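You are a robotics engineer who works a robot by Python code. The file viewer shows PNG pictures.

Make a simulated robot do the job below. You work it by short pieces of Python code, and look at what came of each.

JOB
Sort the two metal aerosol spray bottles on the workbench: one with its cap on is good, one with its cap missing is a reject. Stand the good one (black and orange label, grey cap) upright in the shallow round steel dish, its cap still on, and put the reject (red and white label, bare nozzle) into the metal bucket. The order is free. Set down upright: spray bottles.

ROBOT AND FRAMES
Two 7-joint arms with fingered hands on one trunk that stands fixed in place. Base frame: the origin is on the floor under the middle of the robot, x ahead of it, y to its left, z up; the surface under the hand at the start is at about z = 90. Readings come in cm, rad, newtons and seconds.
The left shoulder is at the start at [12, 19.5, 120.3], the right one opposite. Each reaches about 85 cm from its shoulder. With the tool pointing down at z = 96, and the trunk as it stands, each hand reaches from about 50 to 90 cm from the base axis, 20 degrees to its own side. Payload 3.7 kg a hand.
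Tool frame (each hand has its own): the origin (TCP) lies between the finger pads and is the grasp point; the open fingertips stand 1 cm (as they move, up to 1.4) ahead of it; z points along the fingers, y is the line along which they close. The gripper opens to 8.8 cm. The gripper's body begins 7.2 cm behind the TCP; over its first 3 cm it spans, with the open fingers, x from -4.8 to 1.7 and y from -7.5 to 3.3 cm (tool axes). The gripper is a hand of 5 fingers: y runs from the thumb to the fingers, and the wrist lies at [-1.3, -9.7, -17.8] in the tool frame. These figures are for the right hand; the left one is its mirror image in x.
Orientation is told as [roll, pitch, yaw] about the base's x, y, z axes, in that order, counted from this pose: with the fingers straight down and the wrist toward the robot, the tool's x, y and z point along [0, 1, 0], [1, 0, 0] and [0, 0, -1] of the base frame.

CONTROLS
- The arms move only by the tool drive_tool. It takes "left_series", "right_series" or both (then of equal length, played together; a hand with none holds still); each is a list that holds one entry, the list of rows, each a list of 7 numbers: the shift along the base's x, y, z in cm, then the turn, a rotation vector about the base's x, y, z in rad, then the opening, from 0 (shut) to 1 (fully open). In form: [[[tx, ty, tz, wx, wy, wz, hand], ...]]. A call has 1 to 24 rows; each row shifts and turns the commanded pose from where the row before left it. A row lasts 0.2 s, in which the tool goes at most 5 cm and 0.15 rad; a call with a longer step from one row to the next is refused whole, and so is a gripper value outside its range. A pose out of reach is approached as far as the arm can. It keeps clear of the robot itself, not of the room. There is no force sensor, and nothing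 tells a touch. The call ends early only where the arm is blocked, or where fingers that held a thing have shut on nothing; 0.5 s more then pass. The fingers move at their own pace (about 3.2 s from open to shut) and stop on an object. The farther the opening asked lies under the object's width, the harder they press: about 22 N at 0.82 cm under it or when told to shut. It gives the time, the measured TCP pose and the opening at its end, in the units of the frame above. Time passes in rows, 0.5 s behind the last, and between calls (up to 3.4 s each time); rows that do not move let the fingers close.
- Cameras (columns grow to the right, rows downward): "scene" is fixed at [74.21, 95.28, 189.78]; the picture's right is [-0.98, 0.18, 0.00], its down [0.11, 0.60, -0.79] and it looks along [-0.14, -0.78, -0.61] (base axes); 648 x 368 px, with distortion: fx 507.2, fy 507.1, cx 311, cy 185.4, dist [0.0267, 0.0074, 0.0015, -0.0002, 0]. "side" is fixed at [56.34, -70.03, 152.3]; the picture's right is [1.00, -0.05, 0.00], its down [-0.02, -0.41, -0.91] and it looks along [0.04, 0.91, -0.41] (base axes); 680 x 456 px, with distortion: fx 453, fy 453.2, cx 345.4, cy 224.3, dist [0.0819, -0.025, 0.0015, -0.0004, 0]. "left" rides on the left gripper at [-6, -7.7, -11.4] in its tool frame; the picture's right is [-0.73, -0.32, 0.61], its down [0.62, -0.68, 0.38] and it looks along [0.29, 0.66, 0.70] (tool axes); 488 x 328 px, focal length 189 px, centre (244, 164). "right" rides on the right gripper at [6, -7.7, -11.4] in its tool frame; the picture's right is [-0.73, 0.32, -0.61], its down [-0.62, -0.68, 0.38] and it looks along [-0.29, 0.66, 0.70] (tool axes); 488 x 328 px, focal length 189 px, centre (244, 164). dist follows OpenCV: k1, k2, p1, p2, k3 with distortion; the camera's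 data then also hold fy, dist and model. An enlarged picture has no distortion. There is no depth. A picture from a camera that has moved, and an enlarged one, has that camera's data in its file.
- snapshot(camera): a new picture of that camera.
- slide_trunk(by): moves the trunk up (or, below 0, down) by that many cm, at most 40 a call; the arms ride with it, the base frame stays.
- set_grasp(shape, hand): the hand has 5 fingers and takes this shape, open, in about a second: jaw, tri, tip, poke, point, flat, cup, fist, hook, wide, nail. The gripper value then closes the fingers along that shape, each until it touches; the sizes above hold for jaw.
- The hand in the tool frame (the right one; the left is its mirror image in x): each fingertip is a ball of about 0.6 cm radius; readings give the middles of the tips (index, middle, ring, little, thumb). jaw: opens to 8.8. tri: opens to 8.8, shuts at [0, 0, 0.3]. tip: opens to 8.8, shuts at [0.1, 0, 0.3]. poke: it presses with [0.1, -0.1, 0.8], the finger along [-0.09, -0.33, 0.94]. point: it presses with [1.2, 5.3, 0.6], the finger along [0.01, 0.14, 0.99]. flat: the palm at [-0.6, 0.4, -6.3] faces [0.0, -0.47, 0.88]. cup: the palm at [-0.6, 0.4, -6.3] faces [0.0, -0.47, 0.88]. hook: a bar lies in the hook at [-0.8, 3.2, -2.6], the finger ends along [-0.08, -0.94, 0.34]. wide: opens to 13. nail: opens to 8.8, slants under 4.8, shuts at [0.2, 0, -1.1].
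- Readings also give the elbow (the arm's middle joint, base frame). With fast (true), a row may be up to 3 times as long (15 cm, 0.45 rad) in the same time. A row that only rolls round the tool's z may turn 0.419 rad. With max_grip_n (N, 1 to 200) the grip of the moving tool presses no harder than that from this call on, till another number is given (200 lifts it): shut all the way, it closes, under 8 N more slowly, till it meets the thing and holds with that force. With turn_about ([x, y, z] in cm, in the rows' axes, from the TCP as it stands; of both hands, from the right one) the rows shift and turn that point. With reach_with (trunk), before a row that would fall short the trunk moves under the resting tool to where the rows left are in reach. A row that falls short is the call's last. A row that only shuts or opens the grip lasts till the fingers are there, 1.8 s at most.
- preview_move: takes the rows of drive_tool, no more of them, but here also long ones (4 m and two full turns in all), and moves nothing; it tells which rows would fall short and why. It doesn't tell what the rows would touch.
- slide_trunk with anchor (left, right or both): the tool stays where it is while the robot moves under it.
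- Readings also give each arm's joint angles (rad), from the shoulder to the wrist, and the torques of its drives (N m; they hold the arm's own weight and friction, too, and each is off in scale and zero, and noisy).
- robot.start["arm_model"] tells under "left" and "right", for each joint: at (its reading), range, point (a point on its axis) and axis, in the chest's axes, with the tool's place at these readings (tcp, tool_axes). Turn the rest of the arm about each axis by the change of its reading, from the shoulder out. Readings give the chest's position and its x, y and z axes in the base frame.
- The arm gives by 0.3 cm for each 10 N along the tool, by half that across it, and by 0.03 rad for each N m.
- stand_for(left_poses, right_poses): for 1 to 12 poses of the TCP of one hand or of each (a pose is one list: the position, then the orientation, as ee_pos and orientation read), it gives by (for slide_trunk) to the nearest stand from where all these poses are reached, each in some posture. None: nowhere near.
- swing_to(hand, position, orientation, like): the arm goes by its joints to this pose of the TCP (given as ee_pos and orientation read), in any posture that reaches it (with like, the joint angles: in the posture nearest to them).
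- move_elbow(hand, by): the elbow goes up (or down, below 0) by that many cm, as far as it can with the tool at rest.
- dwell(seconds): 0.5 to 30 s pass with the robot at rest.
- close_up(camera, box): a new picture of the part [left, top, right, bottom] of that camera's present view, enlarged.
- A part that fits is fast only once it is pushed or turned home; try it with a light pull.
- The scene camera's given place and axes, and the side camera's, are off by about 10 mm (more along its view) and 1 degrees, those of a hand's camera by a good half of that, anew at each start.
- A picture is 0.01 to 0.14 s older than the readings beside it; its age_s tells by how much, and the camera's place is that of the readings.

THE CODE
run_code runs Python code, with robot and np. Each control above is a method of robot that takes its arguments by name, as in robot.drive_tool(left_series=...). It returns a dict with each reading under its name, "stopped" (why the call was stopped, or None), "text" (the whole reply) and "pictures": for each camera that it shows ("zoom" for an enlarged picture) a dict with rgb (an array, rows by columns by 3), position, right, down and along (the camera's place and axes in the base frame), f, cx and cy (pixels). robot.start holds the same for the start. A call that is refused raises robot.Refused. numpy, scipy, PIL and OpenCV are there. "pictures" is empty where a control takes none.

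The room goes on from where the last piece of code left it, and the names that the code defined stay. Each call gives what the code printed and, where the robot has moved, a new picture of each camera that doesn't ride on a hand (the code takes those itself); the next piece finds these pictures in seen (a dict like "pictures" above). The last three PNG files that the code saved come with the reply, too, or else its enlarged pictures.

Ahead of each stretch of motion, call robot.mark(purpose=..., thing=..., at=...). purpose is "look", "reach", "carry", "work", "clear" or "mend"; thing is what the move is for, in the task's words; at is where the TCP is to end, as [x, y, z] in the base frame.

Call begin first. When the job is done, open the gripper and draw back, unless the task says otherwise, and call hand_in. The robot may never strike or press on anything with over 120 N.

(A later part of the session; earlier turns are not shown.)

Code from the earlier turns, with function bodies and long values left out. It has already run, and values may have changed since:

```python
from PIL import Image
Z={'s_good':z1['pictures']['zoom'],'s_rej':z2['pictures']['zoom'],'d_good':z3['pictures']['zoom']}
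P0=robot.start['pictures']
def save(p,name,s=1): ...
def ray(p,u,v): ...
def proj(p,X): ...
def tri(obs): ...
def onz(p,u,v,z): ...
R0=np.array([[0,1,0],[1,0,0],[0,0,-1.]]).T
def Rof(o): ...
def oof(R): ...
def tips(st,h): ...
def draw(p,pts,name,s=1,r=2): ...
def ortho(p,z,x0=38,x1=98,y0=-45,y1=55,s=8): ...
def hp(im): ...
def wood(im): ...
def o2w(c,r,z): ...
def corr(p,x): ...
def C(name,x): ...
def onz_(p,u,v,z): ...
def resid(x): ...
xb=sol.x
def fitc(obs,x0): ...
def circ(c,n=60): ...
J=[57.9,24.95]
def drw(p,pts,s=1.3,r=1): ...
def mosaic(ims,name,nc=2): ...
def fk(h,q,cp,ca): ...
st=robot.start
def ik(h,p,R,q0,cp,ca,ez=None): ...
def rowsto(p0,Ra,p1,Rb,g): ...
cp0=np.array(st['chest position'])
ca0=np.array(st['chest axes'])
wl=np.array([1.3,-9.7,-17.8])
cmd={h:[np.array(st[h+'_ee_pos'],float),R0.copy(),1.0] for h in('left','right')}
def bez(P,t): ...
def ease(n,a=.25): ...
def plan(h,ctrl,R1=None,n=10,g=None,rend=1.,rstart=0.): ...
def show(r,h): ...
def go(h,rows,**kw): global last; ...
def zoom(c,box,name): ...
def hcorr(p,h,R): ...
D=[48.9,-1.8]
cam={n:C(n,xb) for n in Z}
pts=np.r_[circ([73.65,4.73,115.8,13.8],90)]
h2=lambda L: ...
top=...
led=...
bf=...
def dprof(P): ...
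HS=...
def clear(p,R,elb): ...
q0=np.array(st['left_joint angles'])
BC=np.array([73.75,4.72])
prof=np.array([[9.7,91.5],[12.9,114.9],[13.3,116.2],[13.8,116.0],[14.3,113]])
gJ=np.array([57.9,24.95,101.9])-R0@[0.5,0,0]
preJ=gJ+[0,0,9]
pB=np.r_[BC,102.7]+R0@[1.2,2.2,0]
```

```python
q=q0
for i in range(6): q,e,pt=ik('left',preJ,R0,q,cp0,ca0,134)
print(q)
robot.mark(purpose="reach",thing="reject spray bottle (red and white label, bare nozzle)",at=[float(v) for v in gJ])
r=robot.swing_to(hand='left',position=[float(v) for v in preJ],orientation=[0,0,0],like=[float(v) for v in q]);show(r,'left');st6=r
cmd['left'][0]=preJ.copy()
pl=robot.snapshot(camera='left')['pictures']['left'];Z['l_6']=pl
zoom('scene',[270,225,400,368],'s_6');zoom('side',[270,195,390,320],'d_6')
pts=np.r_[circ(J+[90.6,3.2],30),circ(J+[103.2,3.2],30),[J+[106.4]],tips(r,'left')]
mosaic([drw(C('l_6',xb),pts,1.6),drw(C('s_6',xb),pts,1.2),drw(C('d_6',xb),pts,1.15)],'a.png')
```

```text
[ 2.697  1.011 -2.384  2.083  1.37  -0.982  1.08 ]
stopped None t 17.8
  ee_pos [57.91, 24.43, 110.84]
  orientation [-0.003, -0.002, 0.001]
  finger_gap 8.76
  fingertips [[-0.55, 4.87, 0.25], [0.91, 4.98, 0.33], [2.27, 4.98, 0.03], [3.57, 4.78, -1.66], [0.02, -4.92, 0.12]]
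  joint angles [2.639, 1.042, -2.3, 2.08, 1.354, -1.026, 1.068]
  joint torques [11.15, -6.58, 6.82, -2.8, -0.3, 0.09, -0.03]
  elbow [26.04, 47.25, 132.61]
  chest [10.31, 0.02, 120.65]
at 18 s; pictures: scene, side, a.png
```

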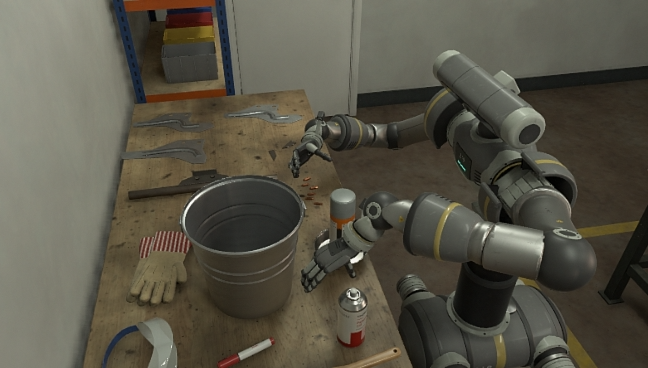

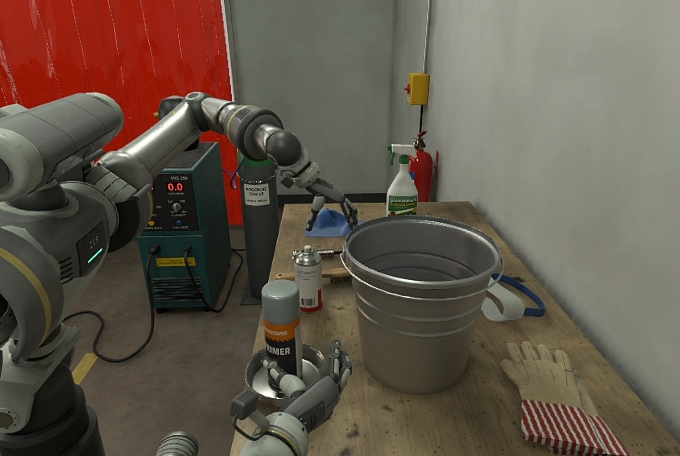

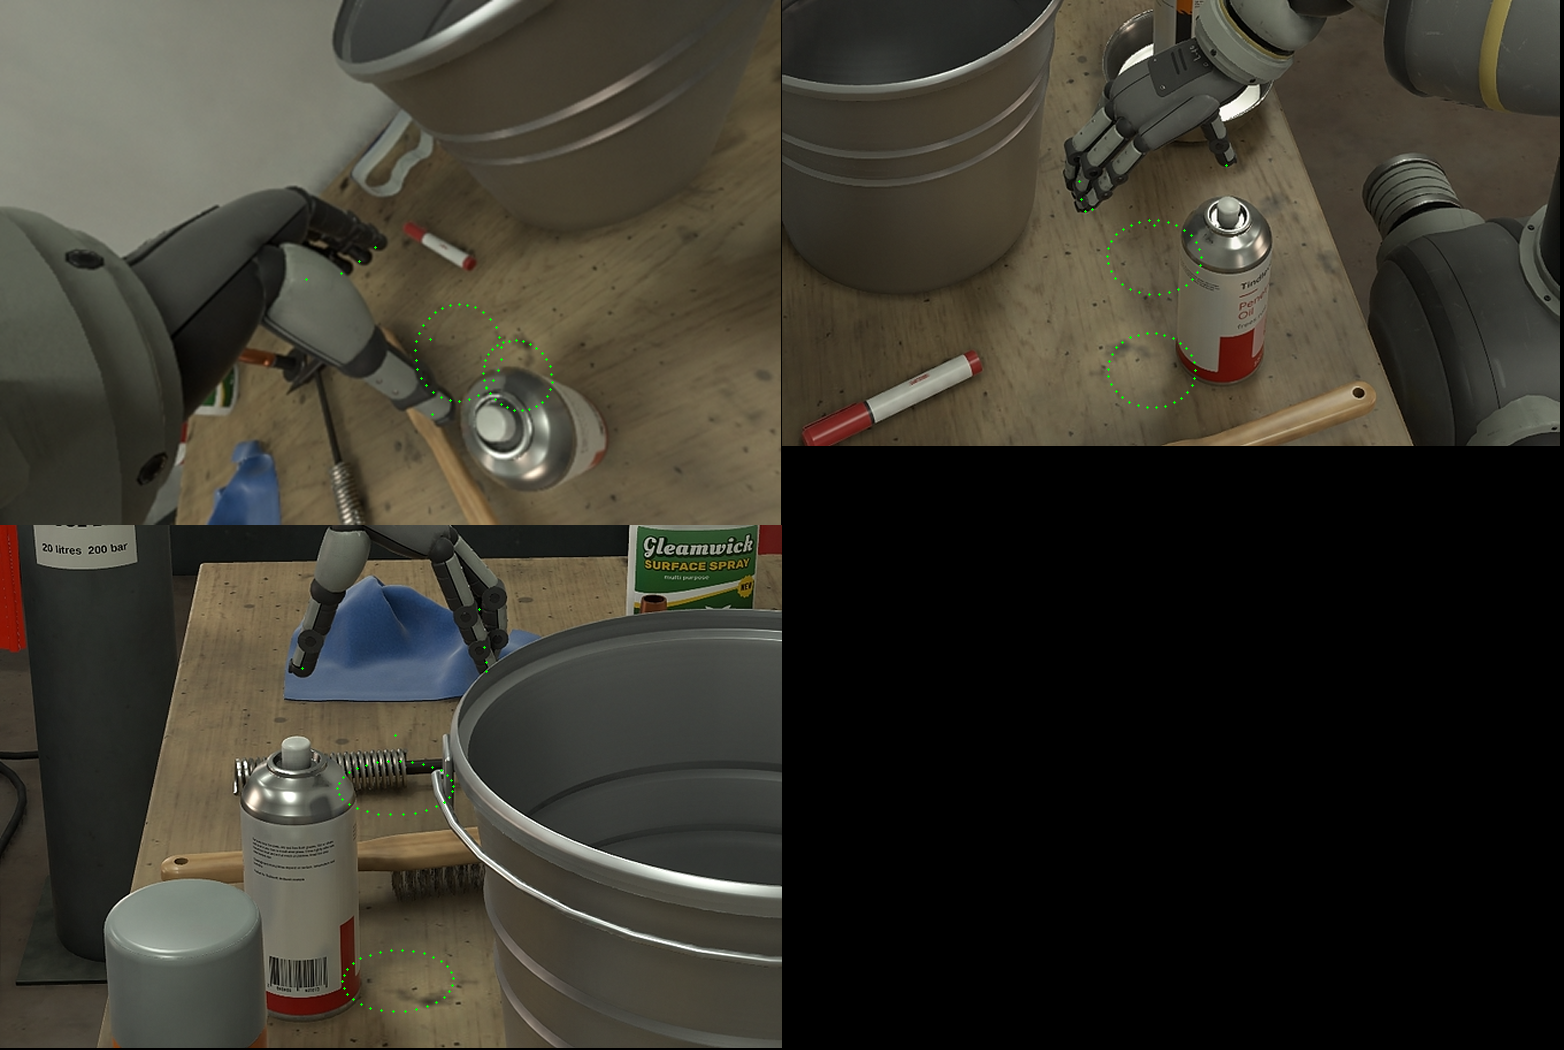

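```python
zoom('scene',[305,275,400,360],'s_7');zoom('side',[270,235,350,320],'d_7');zoom('left',[265,210,405,320],'l_7')
c={n:C(n,xb) for n in['s_6','d_6','l_6','s_7','d_7','l_7']}
X,e=tri([(c['s_6'],(1227-782)/1.2,204/1.2),(c['d_6'],296/1.15,(742-525)/1.15)]);print(X,e)
print(tri([(c['s_6'],(1227-782)/1.2,204/1.2),(c['d_6'],296/1.15,(742-525)/1.15),(c['l_6'],489/1.6,420/1.6)]))
J2=list(X[:2])
pts=np.r_[circ(J2+[90.6,3.2],30),circ(J2+[103.2,3.2],30),[J2+[106.4]],tips(r,'left')]
mosaic([drw(c['l_7'],pts,1.6),drw(c['s_7'],pts,1.2),drw(c['d_7'],pts,1.15)],'a.png')
d=np.abs(seen['scene']['rgb'].astype(int)-P0['scene']['rgb']).astype(np.uint8);d2=np.abs(seen['side']['rgb'].astype(int)-P0['side']['rgb']).astype(np.uint8)
mosaic([np.clip(d*3.,0,255).astype(np.uint8),np.clip(d2*3.,0,255).astype(np.uint8)],'b.png')
```

```text
[ 52.6   24.16 106.47] [0.06, 0.06]
(array([ 52.61,  24.04, 106.44]), [0.09, 0.11, 0.1])
at 18 s; pictures: a.png, b.png
```

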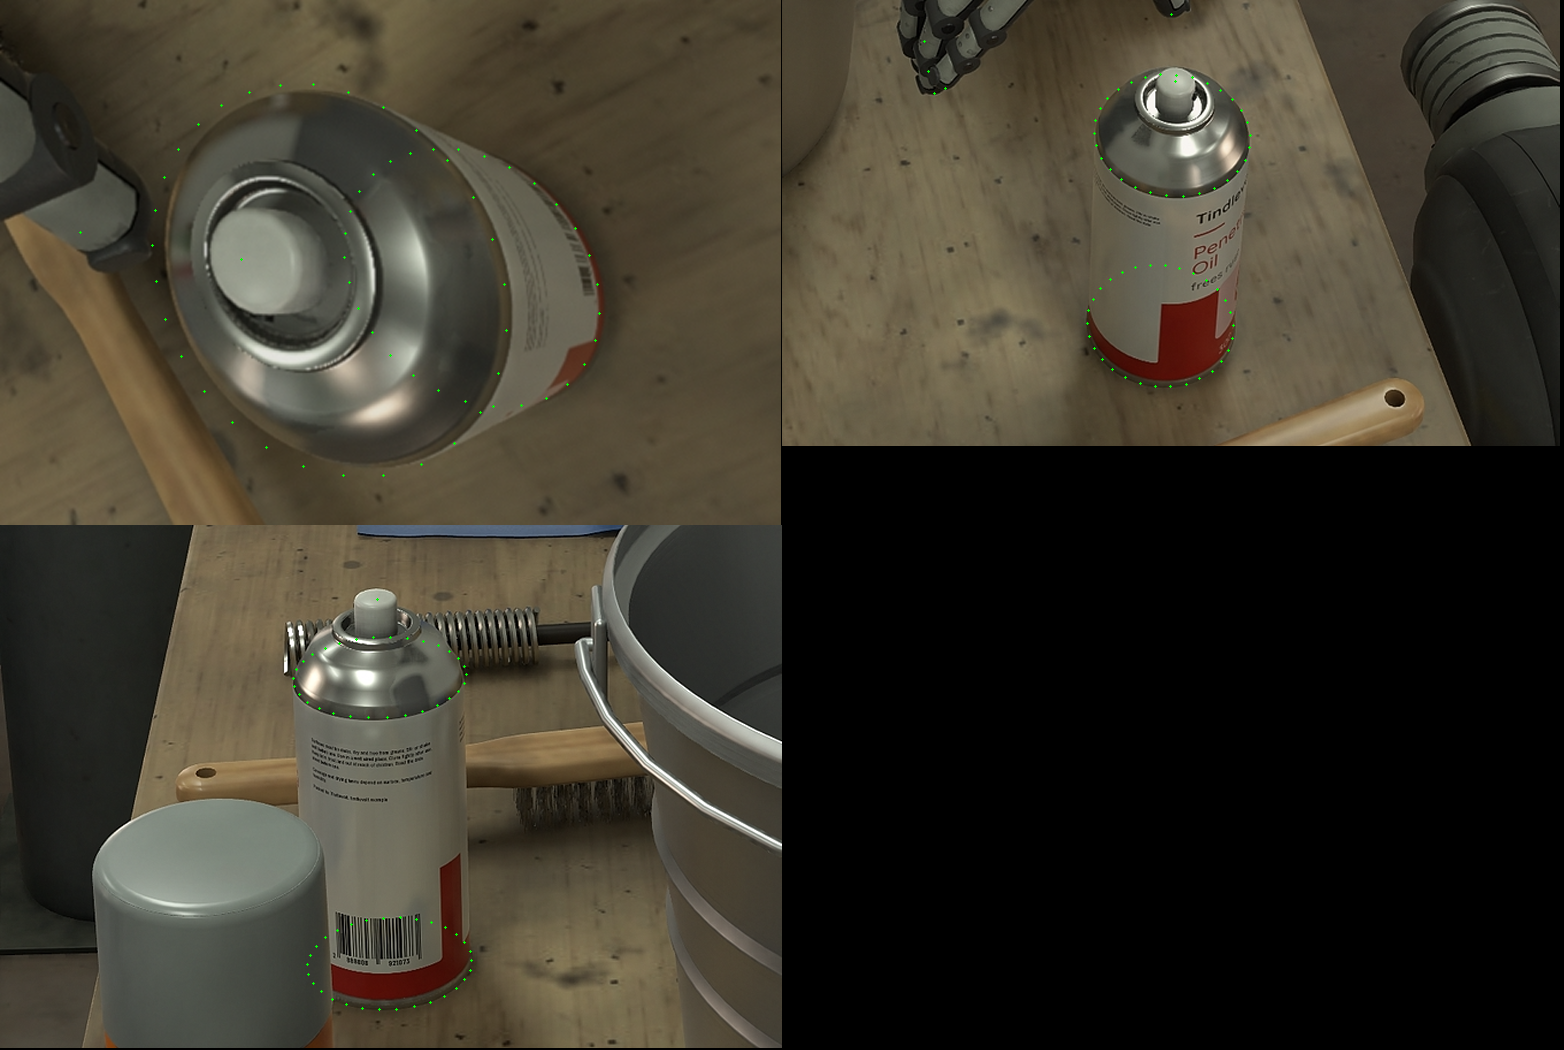

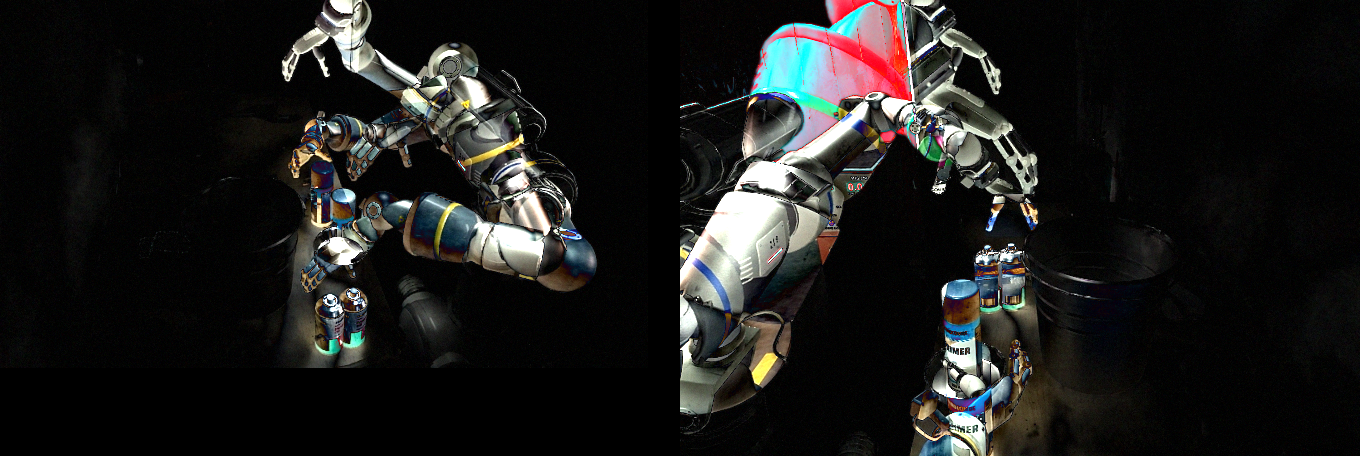

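```python
J2=[52.6,24.08]
gJ=np.array(J2+[101.9])-R0@[0.5,0,0]
rows,poses=plan('left',[gJ+[0,0,8.5],gJ+[0,0,6],gJ],n=8)
for p,R in poses: print((p-gJ).round(1),end=' ')
pv=robot.preview_move(left_series=[rows])['text'];print(pv)
assert pv.startswith('every')
robot.mark(purpose="reach",thing="reject spray bottle (red and white label, bare nozzle)",at=[float(v) for v in gJ])
r=go('left',rows);st8=r
pl=robot.snapshot(camera='left')['pictures']['left'];Z['l_8']=pl
zoom('scene',[305,265,400,360],'s_8');zoom('side',[270,225,350,320],'d_8')
pts=np.r_[circ(J2+[90.6,3.2],30),circ(J2+[103.2,3.2],30),[J2+[106.4]],tips(r,'left')]
mosaic([drw(C('l_8',xb),pts,1.6),drw(C('s_8',xb),pts,1.2),drw(C('d_8',xb),pts,1.15)],'a.png')
```

```text
[5.3 0.9 9. ] [4.8 0.8 8.9] [3.3 0.5 8.7] [1.5 0.3 7.8] [0.5 0.1 6.1] [0.1 0.  4.1] [0. 0. 2.] [0.  0.  0.5] [0. 0. 0.] every row is in reach
left fingertips at the last pose, as now bent (base frame): [[57.5, 23.1, 101.7], [57.6, 24.5, 101.6], [57.6, 25.9, 101.9], [57.4, 27.2, 103.5], [47.6, 23.6, 101.8]]
stopped None t 19.9
  ee_pos [52.54, 23.59, 102.02]
  orientation [-0.003, -0.002, 0.001]
  finger_gap 8.76
  fingertips [[-0.55, 4.87, 0.25], [0.91, 4.98, 0.33], [2.27, 4.98, 0.03], [3.57, 4.78, -1.66], [0.02, -4.92, 0.12]]
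  joint angles [2.272, 1.21, -2.115, 2.314, 0.993, -1.115, 1.262]
  joint torques [9.42, -4.0, 6.13, -0.89, -0.53, 0.1, 0.07]
  elbow [25.54, 49.62, 125.01]
  chest [10.07, 0.06, 120.75]
  cmd [ 52.6   23.58 101.9 ] [0. 0. 0.]
at 20 s; pictures: scene, side, a.png
```

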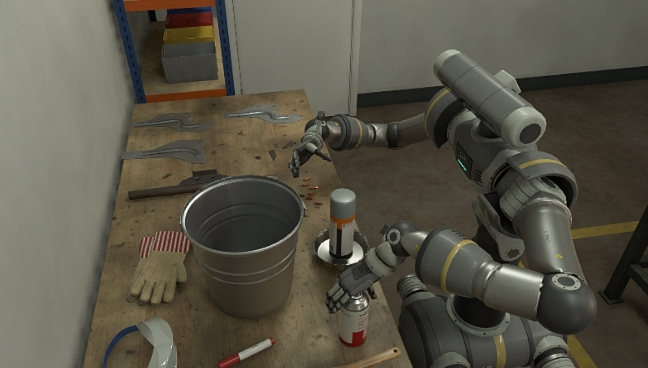

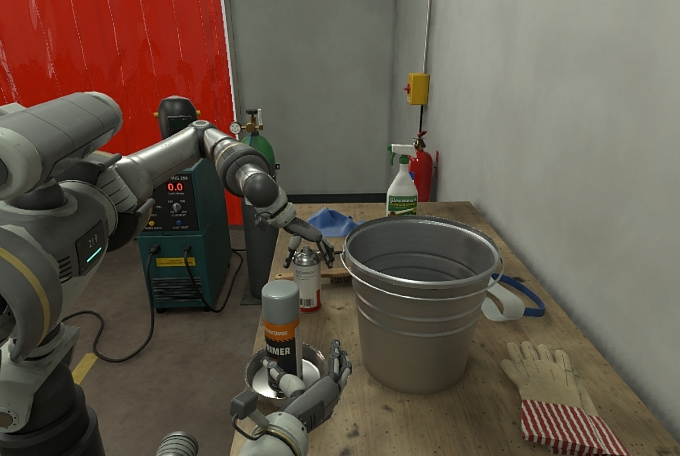

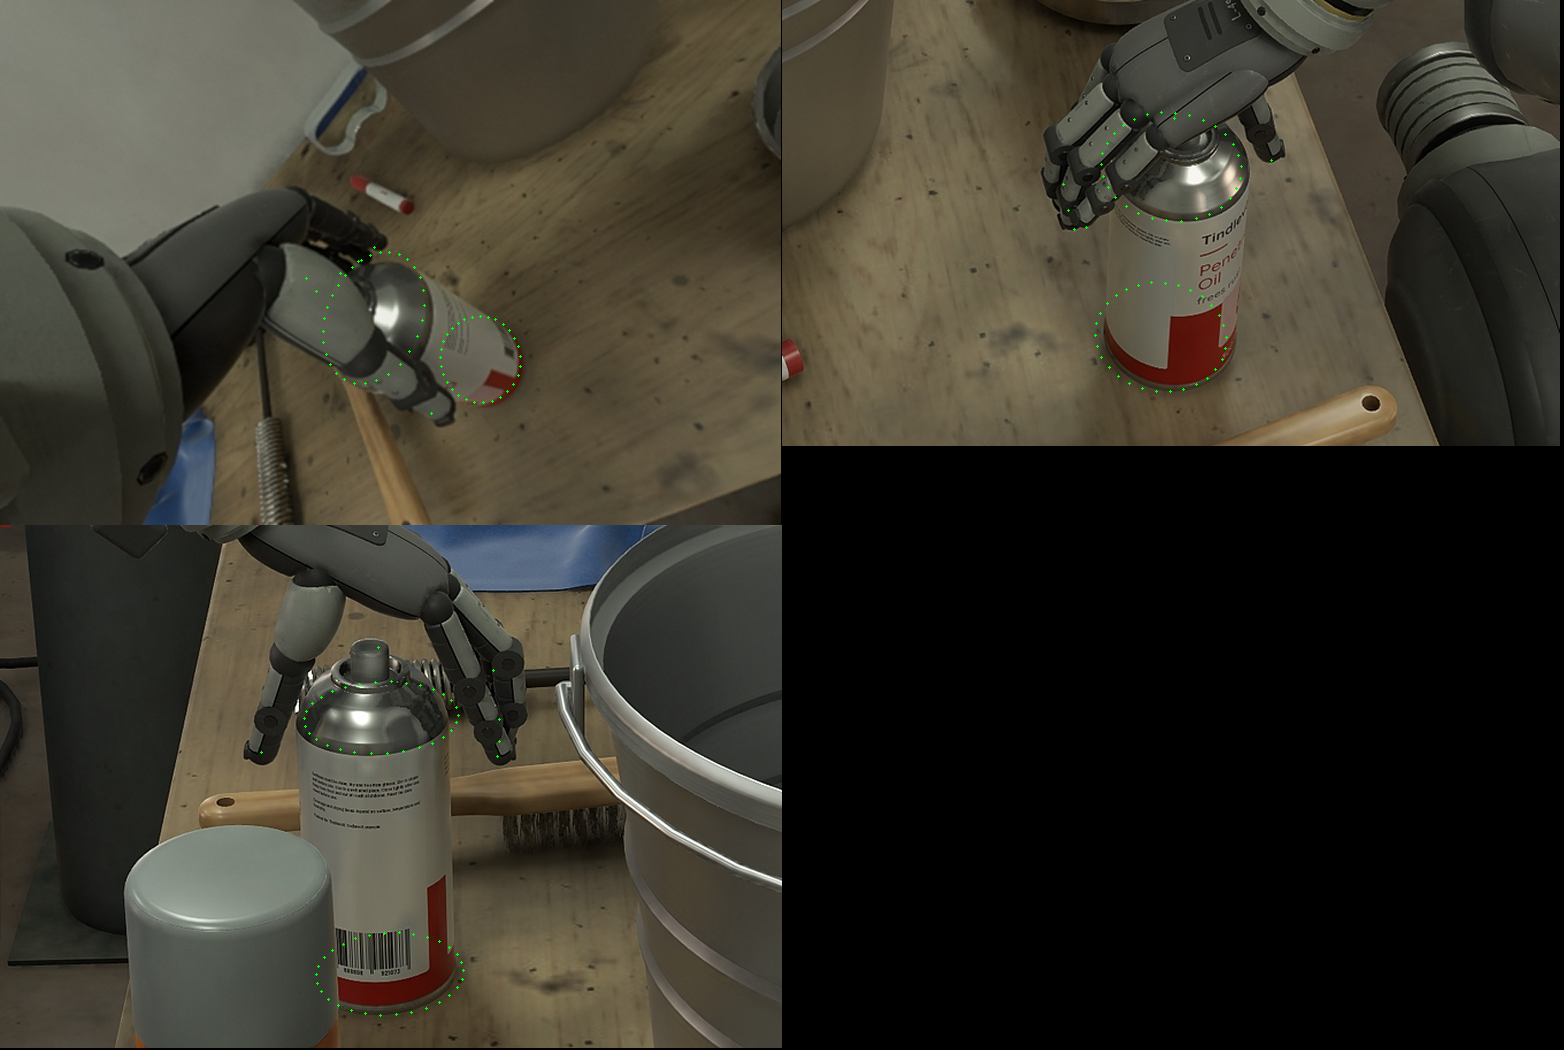

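```python
r=go('left',[[-.25,0,0,0,0,0,.9],[0,0,0,0,0,0,.55]],max_grip_n=20);st9=r
pl=robot.snapshot(camera='left')['pictures']['left'];Z['l_9']=pl
zoom('scene',[305,265,400,360],'s_9');zoom('side',[270,225,350,320],'d_9');zoom('left',[170,130,370,280],'l_9z')
J2=[52.3,24.05]
pts=np.r_[circ(J2+[90.6,3.2],30),circ(J2+[103.2,3.2],30),[J2+[106.4]],tips(r,'left')]
mosaic([drw(C('l_9z',xb),pts,1.6),drw(C('s_9',xb),pts,1.2),drw(C('d_9',xb),pts,1.15)],'a.png')
```

```text
stopped None t 21.6
  ee_pos [52.35, 23.54, 101.93]
  orientation [-0.003, -0.002, 0.001]
  finger_gap 5.54
  fingertips [[-0.53, 3.17, 0.35], [0.94, 3.6, 0.35], [2.37, 3.34, -0.05], [3.56, 3.07, -1.02], [-0.1, -3.52, 0.33]]
  joint angles [2.272, 1.213, -2.115, 2.323, 0.99, -1.119, 1.269]
  joint torques [9.92, -4.7, 6.16, -1.53, -0.42, -0.09, -0.01]
  elbow [25.34, 49.65, 125.31]
  chest [10.07, 0.05, 120.75]
  cmd [ 52.35  23.58 101.9 ] [0. 0. 0.]
at 22 s; pictures: scene, side, a.png
```

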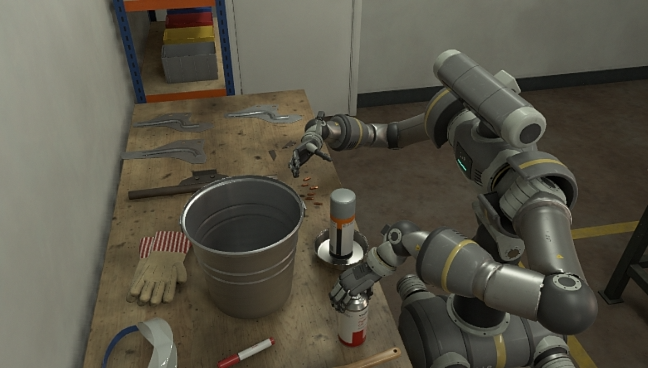

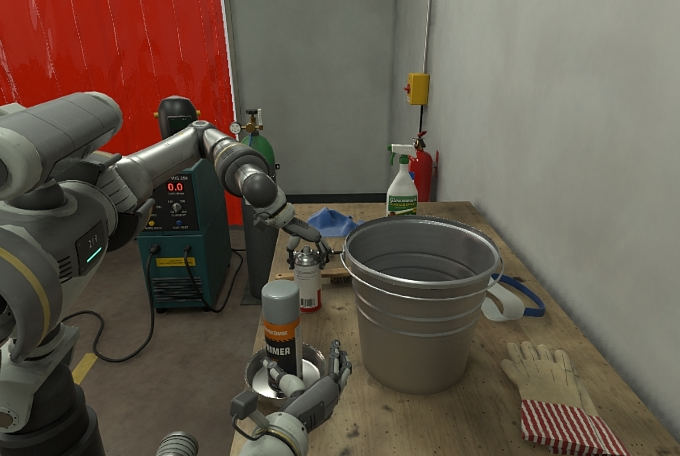

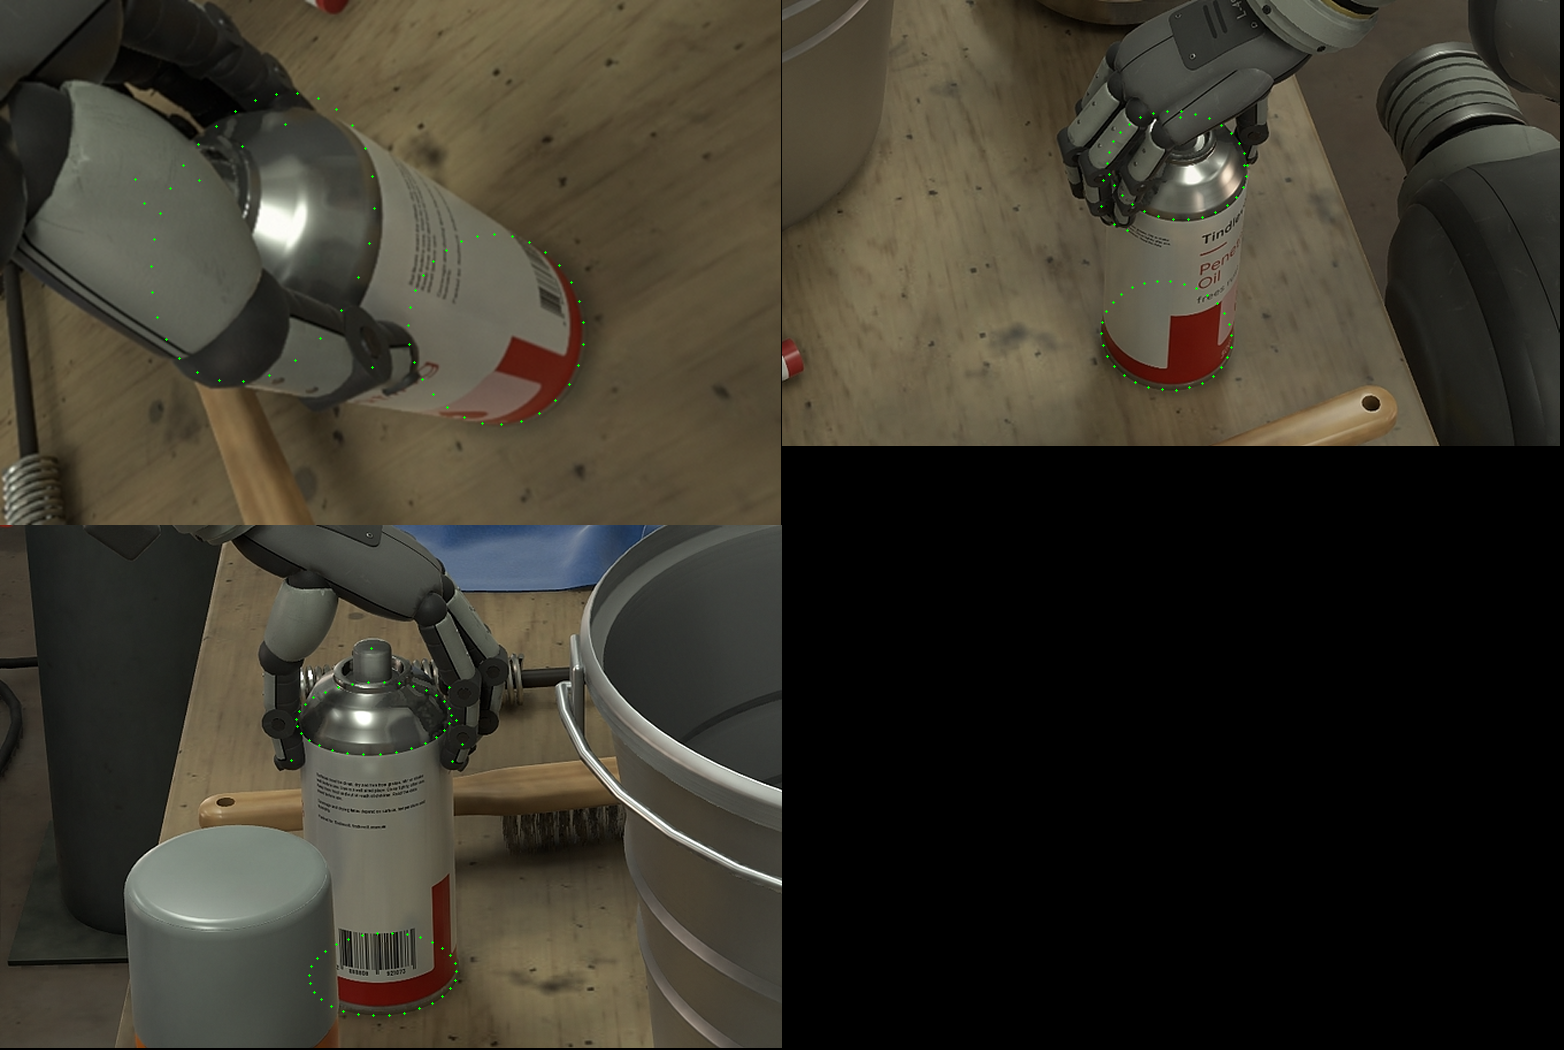

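```python
p0=cmd['left'][0];e=np.r_[pB[:2],122.]
rows,poses=plan('left',[p0+[0,0,22],p0+[0,0,38],e+[-4,3.5,14],e+[0,0,8],e],n=22,g=.5)
for p,R in poses:
    c=p+[0,.5,-11.3]
    print(p.round(1),dprof(np.r_[circ([c[0],c[1],c[2],3.2],24),[c],circ([c[0],c[1],c[2]+3,3.2],24)]).min().round(1),end=' | ')
print(np.linalg.norm(np.array(rows)[:,:3],axis=1).max())
pv=robot.preview_move(left_series=[rows])['text'];print(pv)
mc=min(dprof(np.r_[circ([p[0],p[1]+.5,p[2]-11.3,3.2],24),[p+[0,.5,-11.3]]]).min() for p,R in poses)
assert pv.startswith('every') and mc>2.5
robot.mark(purpose="carry",thing="reject spray bottle into the metal bucket",at=[float(v) for v in pB])
r=go('left',rows);st10=r
zoom('scene',[170,110,400,270],'s_10');zoom('side',[290,110,510,300],'d_10');zoom('left',[170,130,370,280],'l_10z');Z['l_10']=robot.snapshot(camera='left')['pictures']['left']
c=np.array(r['left_ee_pos'])+[0,.5,0]
pts=np.r_[circ([c[0],c[1],c[2]-11.3,3.2],30),circ([c[0],c[1],c[2]+1.3,3.2],30),circ(top[0]),circ(bf[0])]
mosaic([drw(C('l_10z',xb),pts,1.6),drw(C('s_10',xb),pts,1.2),drw(C('d_10',xb),pts,1.15),drw(C('l_10',xb),pts,1.6)],'a.png')
```

```text
[ 52.4  23.6 101.9] 15.5 | [ 52.4  23.6 102.2] 15.5 | [ 52.4  23.6 103.2] 15.4 | [ 52.4  23.6 104.8] 15.1 | [ 52.4  23.6 107.1] 14.8 | [ 52.4  23.5 110. ] 14.3 | [ 52.6  23.4 113.6] 13.5 | [ 52.9  23.2 117.2] 11.4 | [ 53.5  22.7 120.7] 9.9 | [ 54.4  22.1 124.1] 8.8 | [ 55.8  21.  127.2] 7.5 | [ 57.7  19.6 129.9] 5.8 | [ 60.2  17.9 131.8] 5.0 | [ 62.9  15.8 132.9] 5.4 | [ 65.8  13.7 133.1] 5.6 | [ 68.6  11.6 132.6] 5.2 | [ 71.3   9.6 131.3] 5.7 | [ 73.6   7.8 129.3] 6.8 | [ 75.    6.7 127. ] 7.0 | [ 75.7   6.1 124.9] 6.7 | [ 75.9   6.  123.3] 6.5 | [ 75.9   5.9 122.3] 6.3 | [ 76.    5.9 122. ] 6.3 | 3.580795453457835
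every row is in reach
left fingertips at the last pose, as now bent (base frame): [[79.1, 5.4, 121.7], [79.5, 6.9, 121.7], [79.2, 8.3, 122.0], [79.0, 9.4, 123.0], [72.4, 5.8, 121.7]]
stopped None t 26.5
  ee_pos [76.08, 6.02, 121.96]
  orientation [-0.003, -0.002, 0.001]
  finger_gap 5.33
  fingertips [[-0.53, 3.17, 0.35], [0.93, 3.58, 0.27], [2.28, 3.31, 0.01], [3.56, 3.07, -1.02], [-0.12, -3.56, 0.24]]
  joint angles [2.288, 0.258, -1.854, 1.014, 1.604, -1.208, 0.777]
  joint torques [20.05, 0.41, 5.75, -3.56, -0.6, 0.55, 0.08]
  elbow [41.51, 25.29, 134.52]
  chest [10.12, 0.06, 120.72]
  cmd [ 75.95   5.92 122.  ] [0. 0. 0.]
at 26 s; pictures: scene, side, a.png
```

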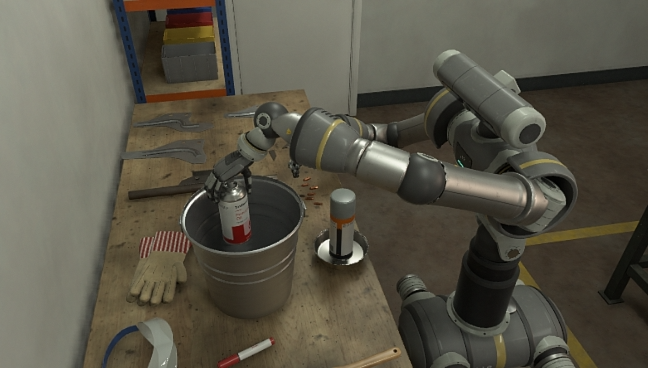

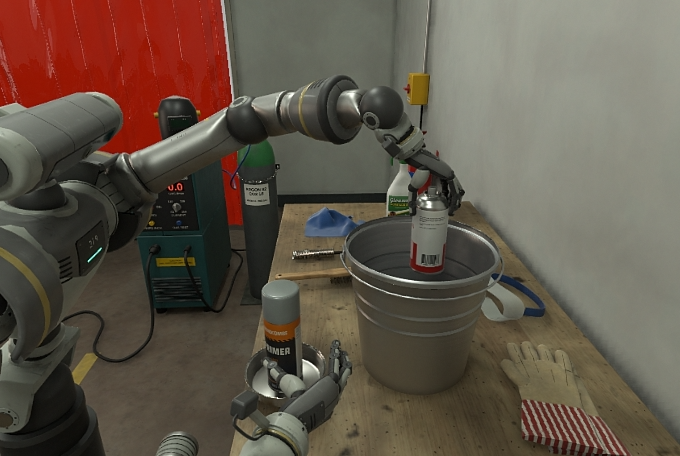

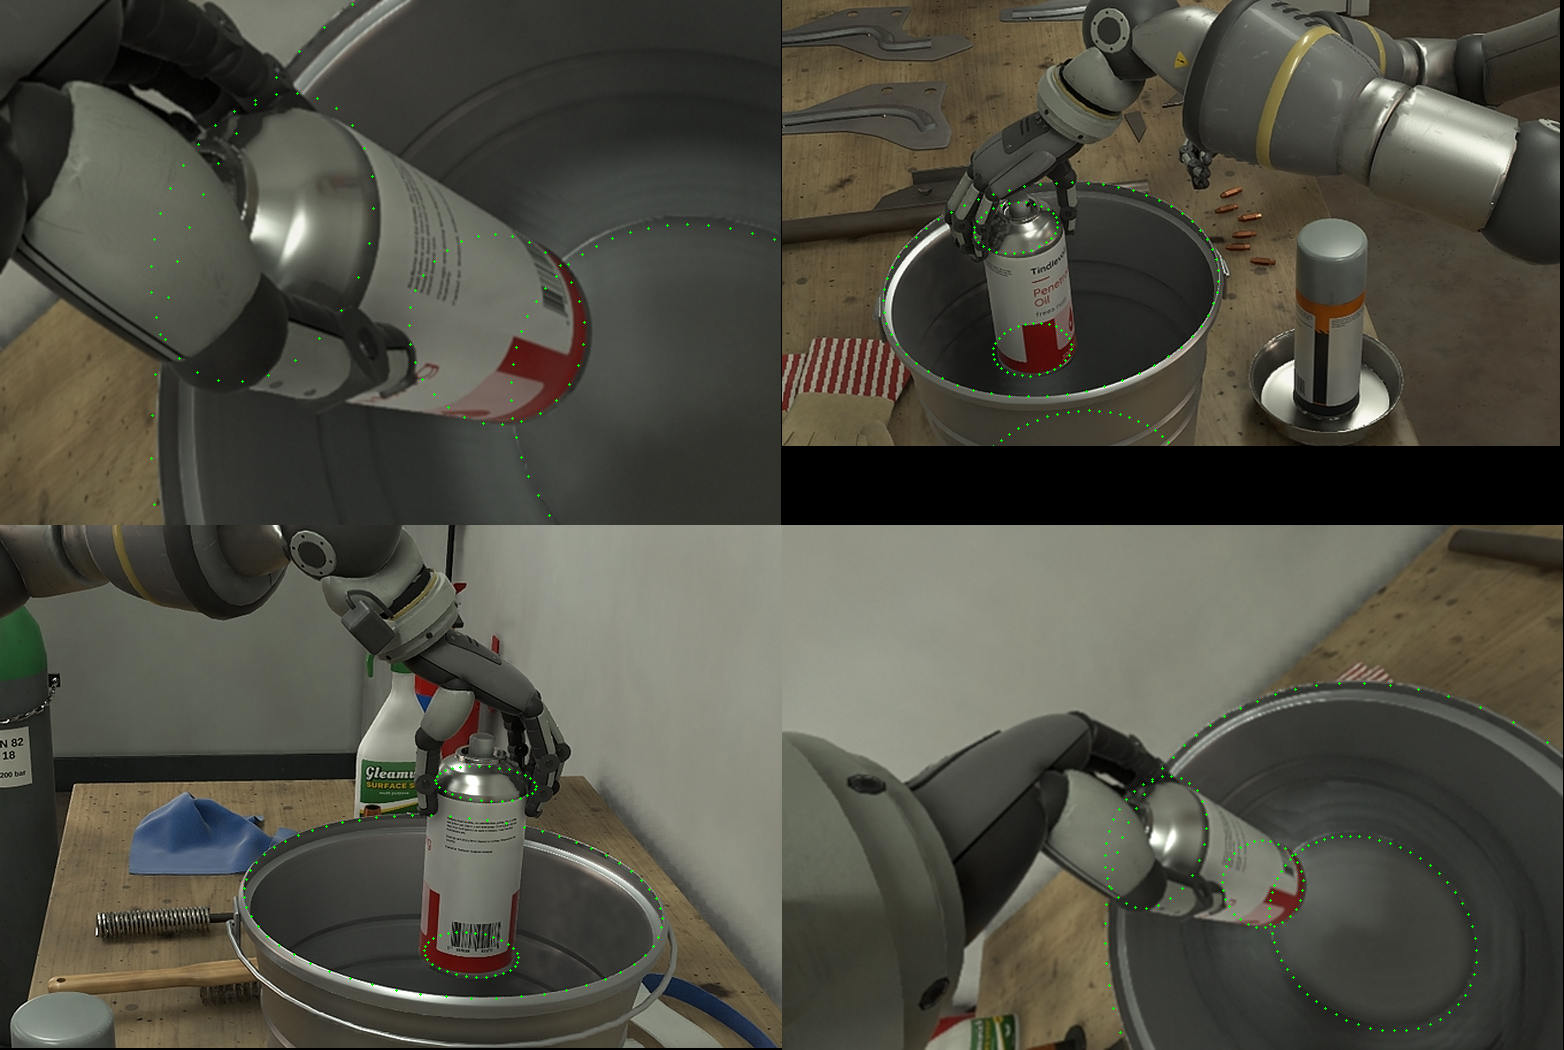

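```python
rows,poses=plan('left',[np.r_[pB[:2],107.]],n=8)
r=go('left',rows);st11=r
q=np.array(r['left_joint angles']);cp=np.array(r['chest position']);ca=np.array(r['chest axes'])
print('now',clear(np.array(r['left_ee_pos']),R0,np.array(r['left_elbow'])))
qq,e,pt=ik('left',pB,R0,q,cp,ca);print(qq,pt[3],clear(pB,R0,pt[3]))
zoom('scene',[170,130,400,290],'s_11');zoom('side',[290,140,510,310],'d_11');Z['l_11']=robot.snapshot(camera='left')['pictures']['left'];zoom('right',[100,30,290,190],'r_11')
pts=np.r_[circ(top[0]),circ(bf[0])]
mosaic([drw(Z['r_11'],pts[:1],1.6),drw(C('s_11',xb),pts,1.2),drw(C('d_11',xb),pts,1.15),drw(C('l_11',xb),pts,1.6)],'a.png')
```

```text
stopped None t 28.6
  ee_pos [75.93, 6.05, 106.95]
  orientation [-0.003, -0.002, 0.001]
  finger_gap 5.3
  fingertips [[-0.53, 3.17, 0.35], [0.93, 3.58, 0.27], [2.32, 3.42, 0.03], [3.56, 3.07, -1.02], [-0.03, -3.54, 0.19]]
  joint angles [2.122, 0.323, -1.981, 1.234, 1.407, -0.988, 1.03]
  joint torques [20.65, -0.37, 6.83, -3.77, -0.56, 0.34, 0.0]
  elbow [43.35, 27.44, 129.11]
  chest [10.14, 0.06, 120.7]
  cmd [ 75.95   5.92 107.  ] [0. 0. 0.]
now {'cam': 4.3, 'fing': 2.0, 'thumb': 7.8, 'wrist': 5.5, 'fore': 4.1, 'good': 14.9}
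[ 2.063  0.316 -2.014  1.241  1.344 -0.935  1.086] [ 43.841  27.321 127.117] {'cam': 2.2, 'fing': 1.5, 'thumb': 7.3, 'wrist': 3.5, 'fore': 1.3, 'good': 12.6}
at 29 s; pictures: scene, side, a.png
```

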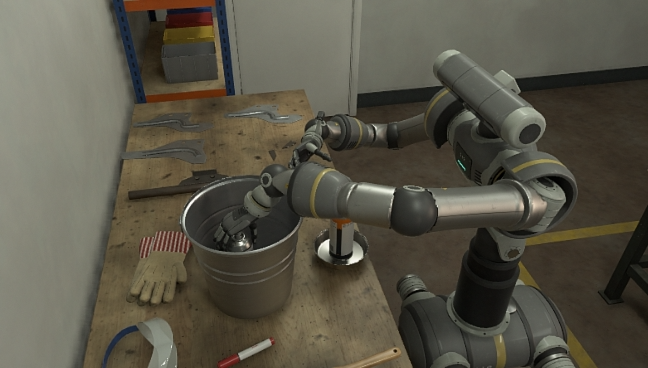

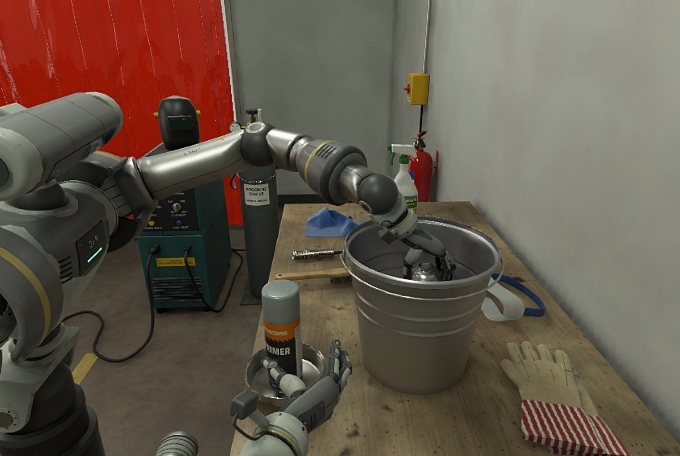

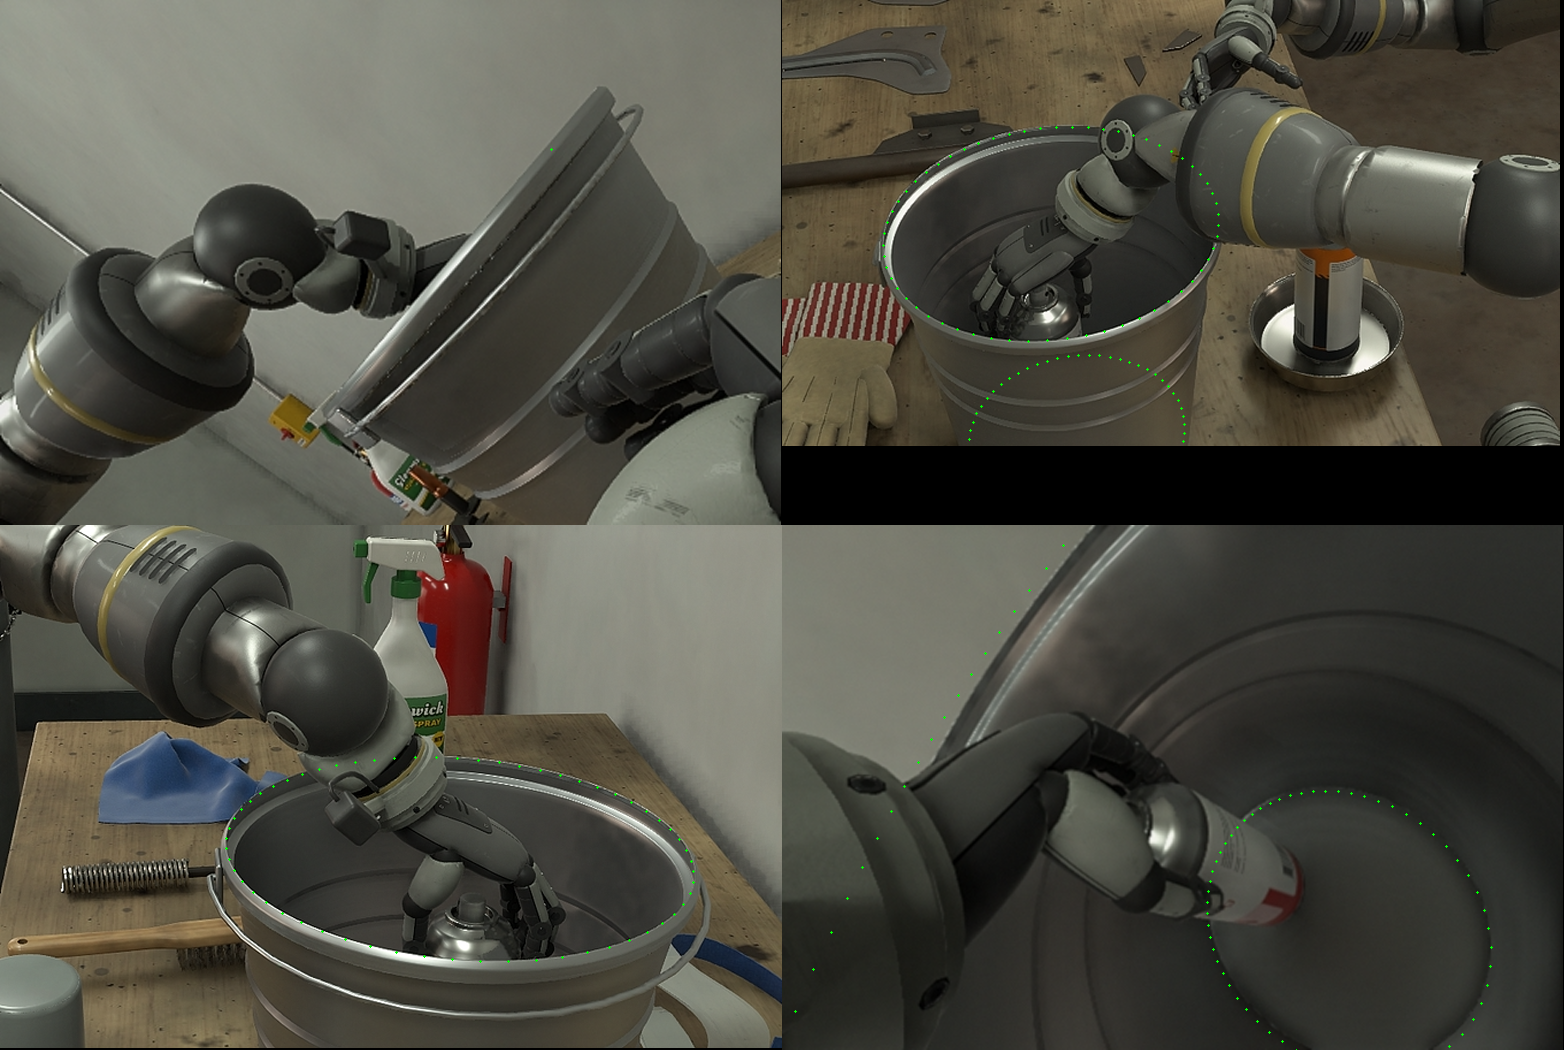

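```python
r=robot.move_elbow(hand='left',by=4.5);show(r,'left')
q=np.array(r['left_joint angles']);cp=np.array(r['chest position']);ca=np.array(r['chest axes'])
qq,e,pt=ik('left',pB,R0,q,cp,ca);cl=clear(pB,R0,pt[3]);print(qq,pt[3],cl)
assert cl['fore']>2 and np.linalg.norm(np.array(r['left_ee_pos'])-cmd['left'][0])<.5
rows=[[0,0,-d,0,0,0,cmd['left'][2]] for d in (.7,1.3,1.1,.6,.35,.2)]
r=go('left',rows);st12=r
print('now',clear(np.array(r['left_ee_pos']),R0,np.array(r['left_elbow'])))
zoom('scene',[170,130,400,290],'s_12');zoom('side',[290,140,510,310],'d_12');zoom('left',[170,130,470,328],'l_12');zoom('right',[100,30,290,190],'r_12')
pts=np.r_[circ(top[0]),circ(bf[0])]
mosaic([drw(Z['r_12'],pts[:1],1.6),drw(C('s_12',xb),pts,1.2),drw(C('d_12',xb),pts,1.15),np.clip(drw(C('l_12',xb),pts,1.6)*1.8,0,255).astype(np.uint8)],'a.png')
```

```text
stopped None t 29.7
  ee_pos [75.76, 5.94, 107.08]
  orientation [-0.003, -0.002, 0.001]
  finger_gap 5.35
  fingertips [[-0.53, 3.17, 0.35], [0.93, 3.58, 0.27], [2.32, 3.42, 0.03], [3.56, 3.07, -1.02], [-0.03, -3.54, 0.19]]
  joint angles [2.265, 0.23, -2.278, 1.227, 1.648, -0.805, 1.037]
  joint torques [19.93, -0.38, 5.61, -5.47, -0.49, 0.31, 0.01]
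  elbow [42.14, 24.67, 133.16]
  chest [10.08, -0.04, 120.81]
[ 2.209  0.218 -2.319  1.239  1.579 -0.743  1.112] [ 43.157  24.491 131.386] {'cam': 2.2, 'fing': 1.5, 'thumb': 7.3, 'wrist': 3.5, 'fore': 2.5, 'good': 12.7}
stopped None t 31.3
  ee_pos [76.02, 5.93, 102.65]
  orientation [-0.003, -0.002, 0.001]
  finger_gap 5.35
  fingertips [[-0.53, 3.17, 0.35], [0.93, 3.58, 0.27], [2.32, 3.42, 0.03], [3.56, 3.07, -1.02], [-0.03, -3.54, 0.19]]
  joint angles [2.119, 0.286, -2.129, 1.237, 1.426, -0.86, 1.105]
  joint torques [21.24, -0.19, 6.25, -3.83, -0.49, 0.3, 0.05]
  elbow [43.73, 26.68, 128.64]
  chest [10.06, 0.08, 120.76]
  cmd [ 75.95   5.92 102.75] [0. 0. 0.]
now {'cam': 2.2, 'fing': 1.5, 'thumb': 7.4, 'wrist': 3.5, 'fore': 1.7, 'good': 12.7}
at 31 s; pictures: scene, side, a.png
```

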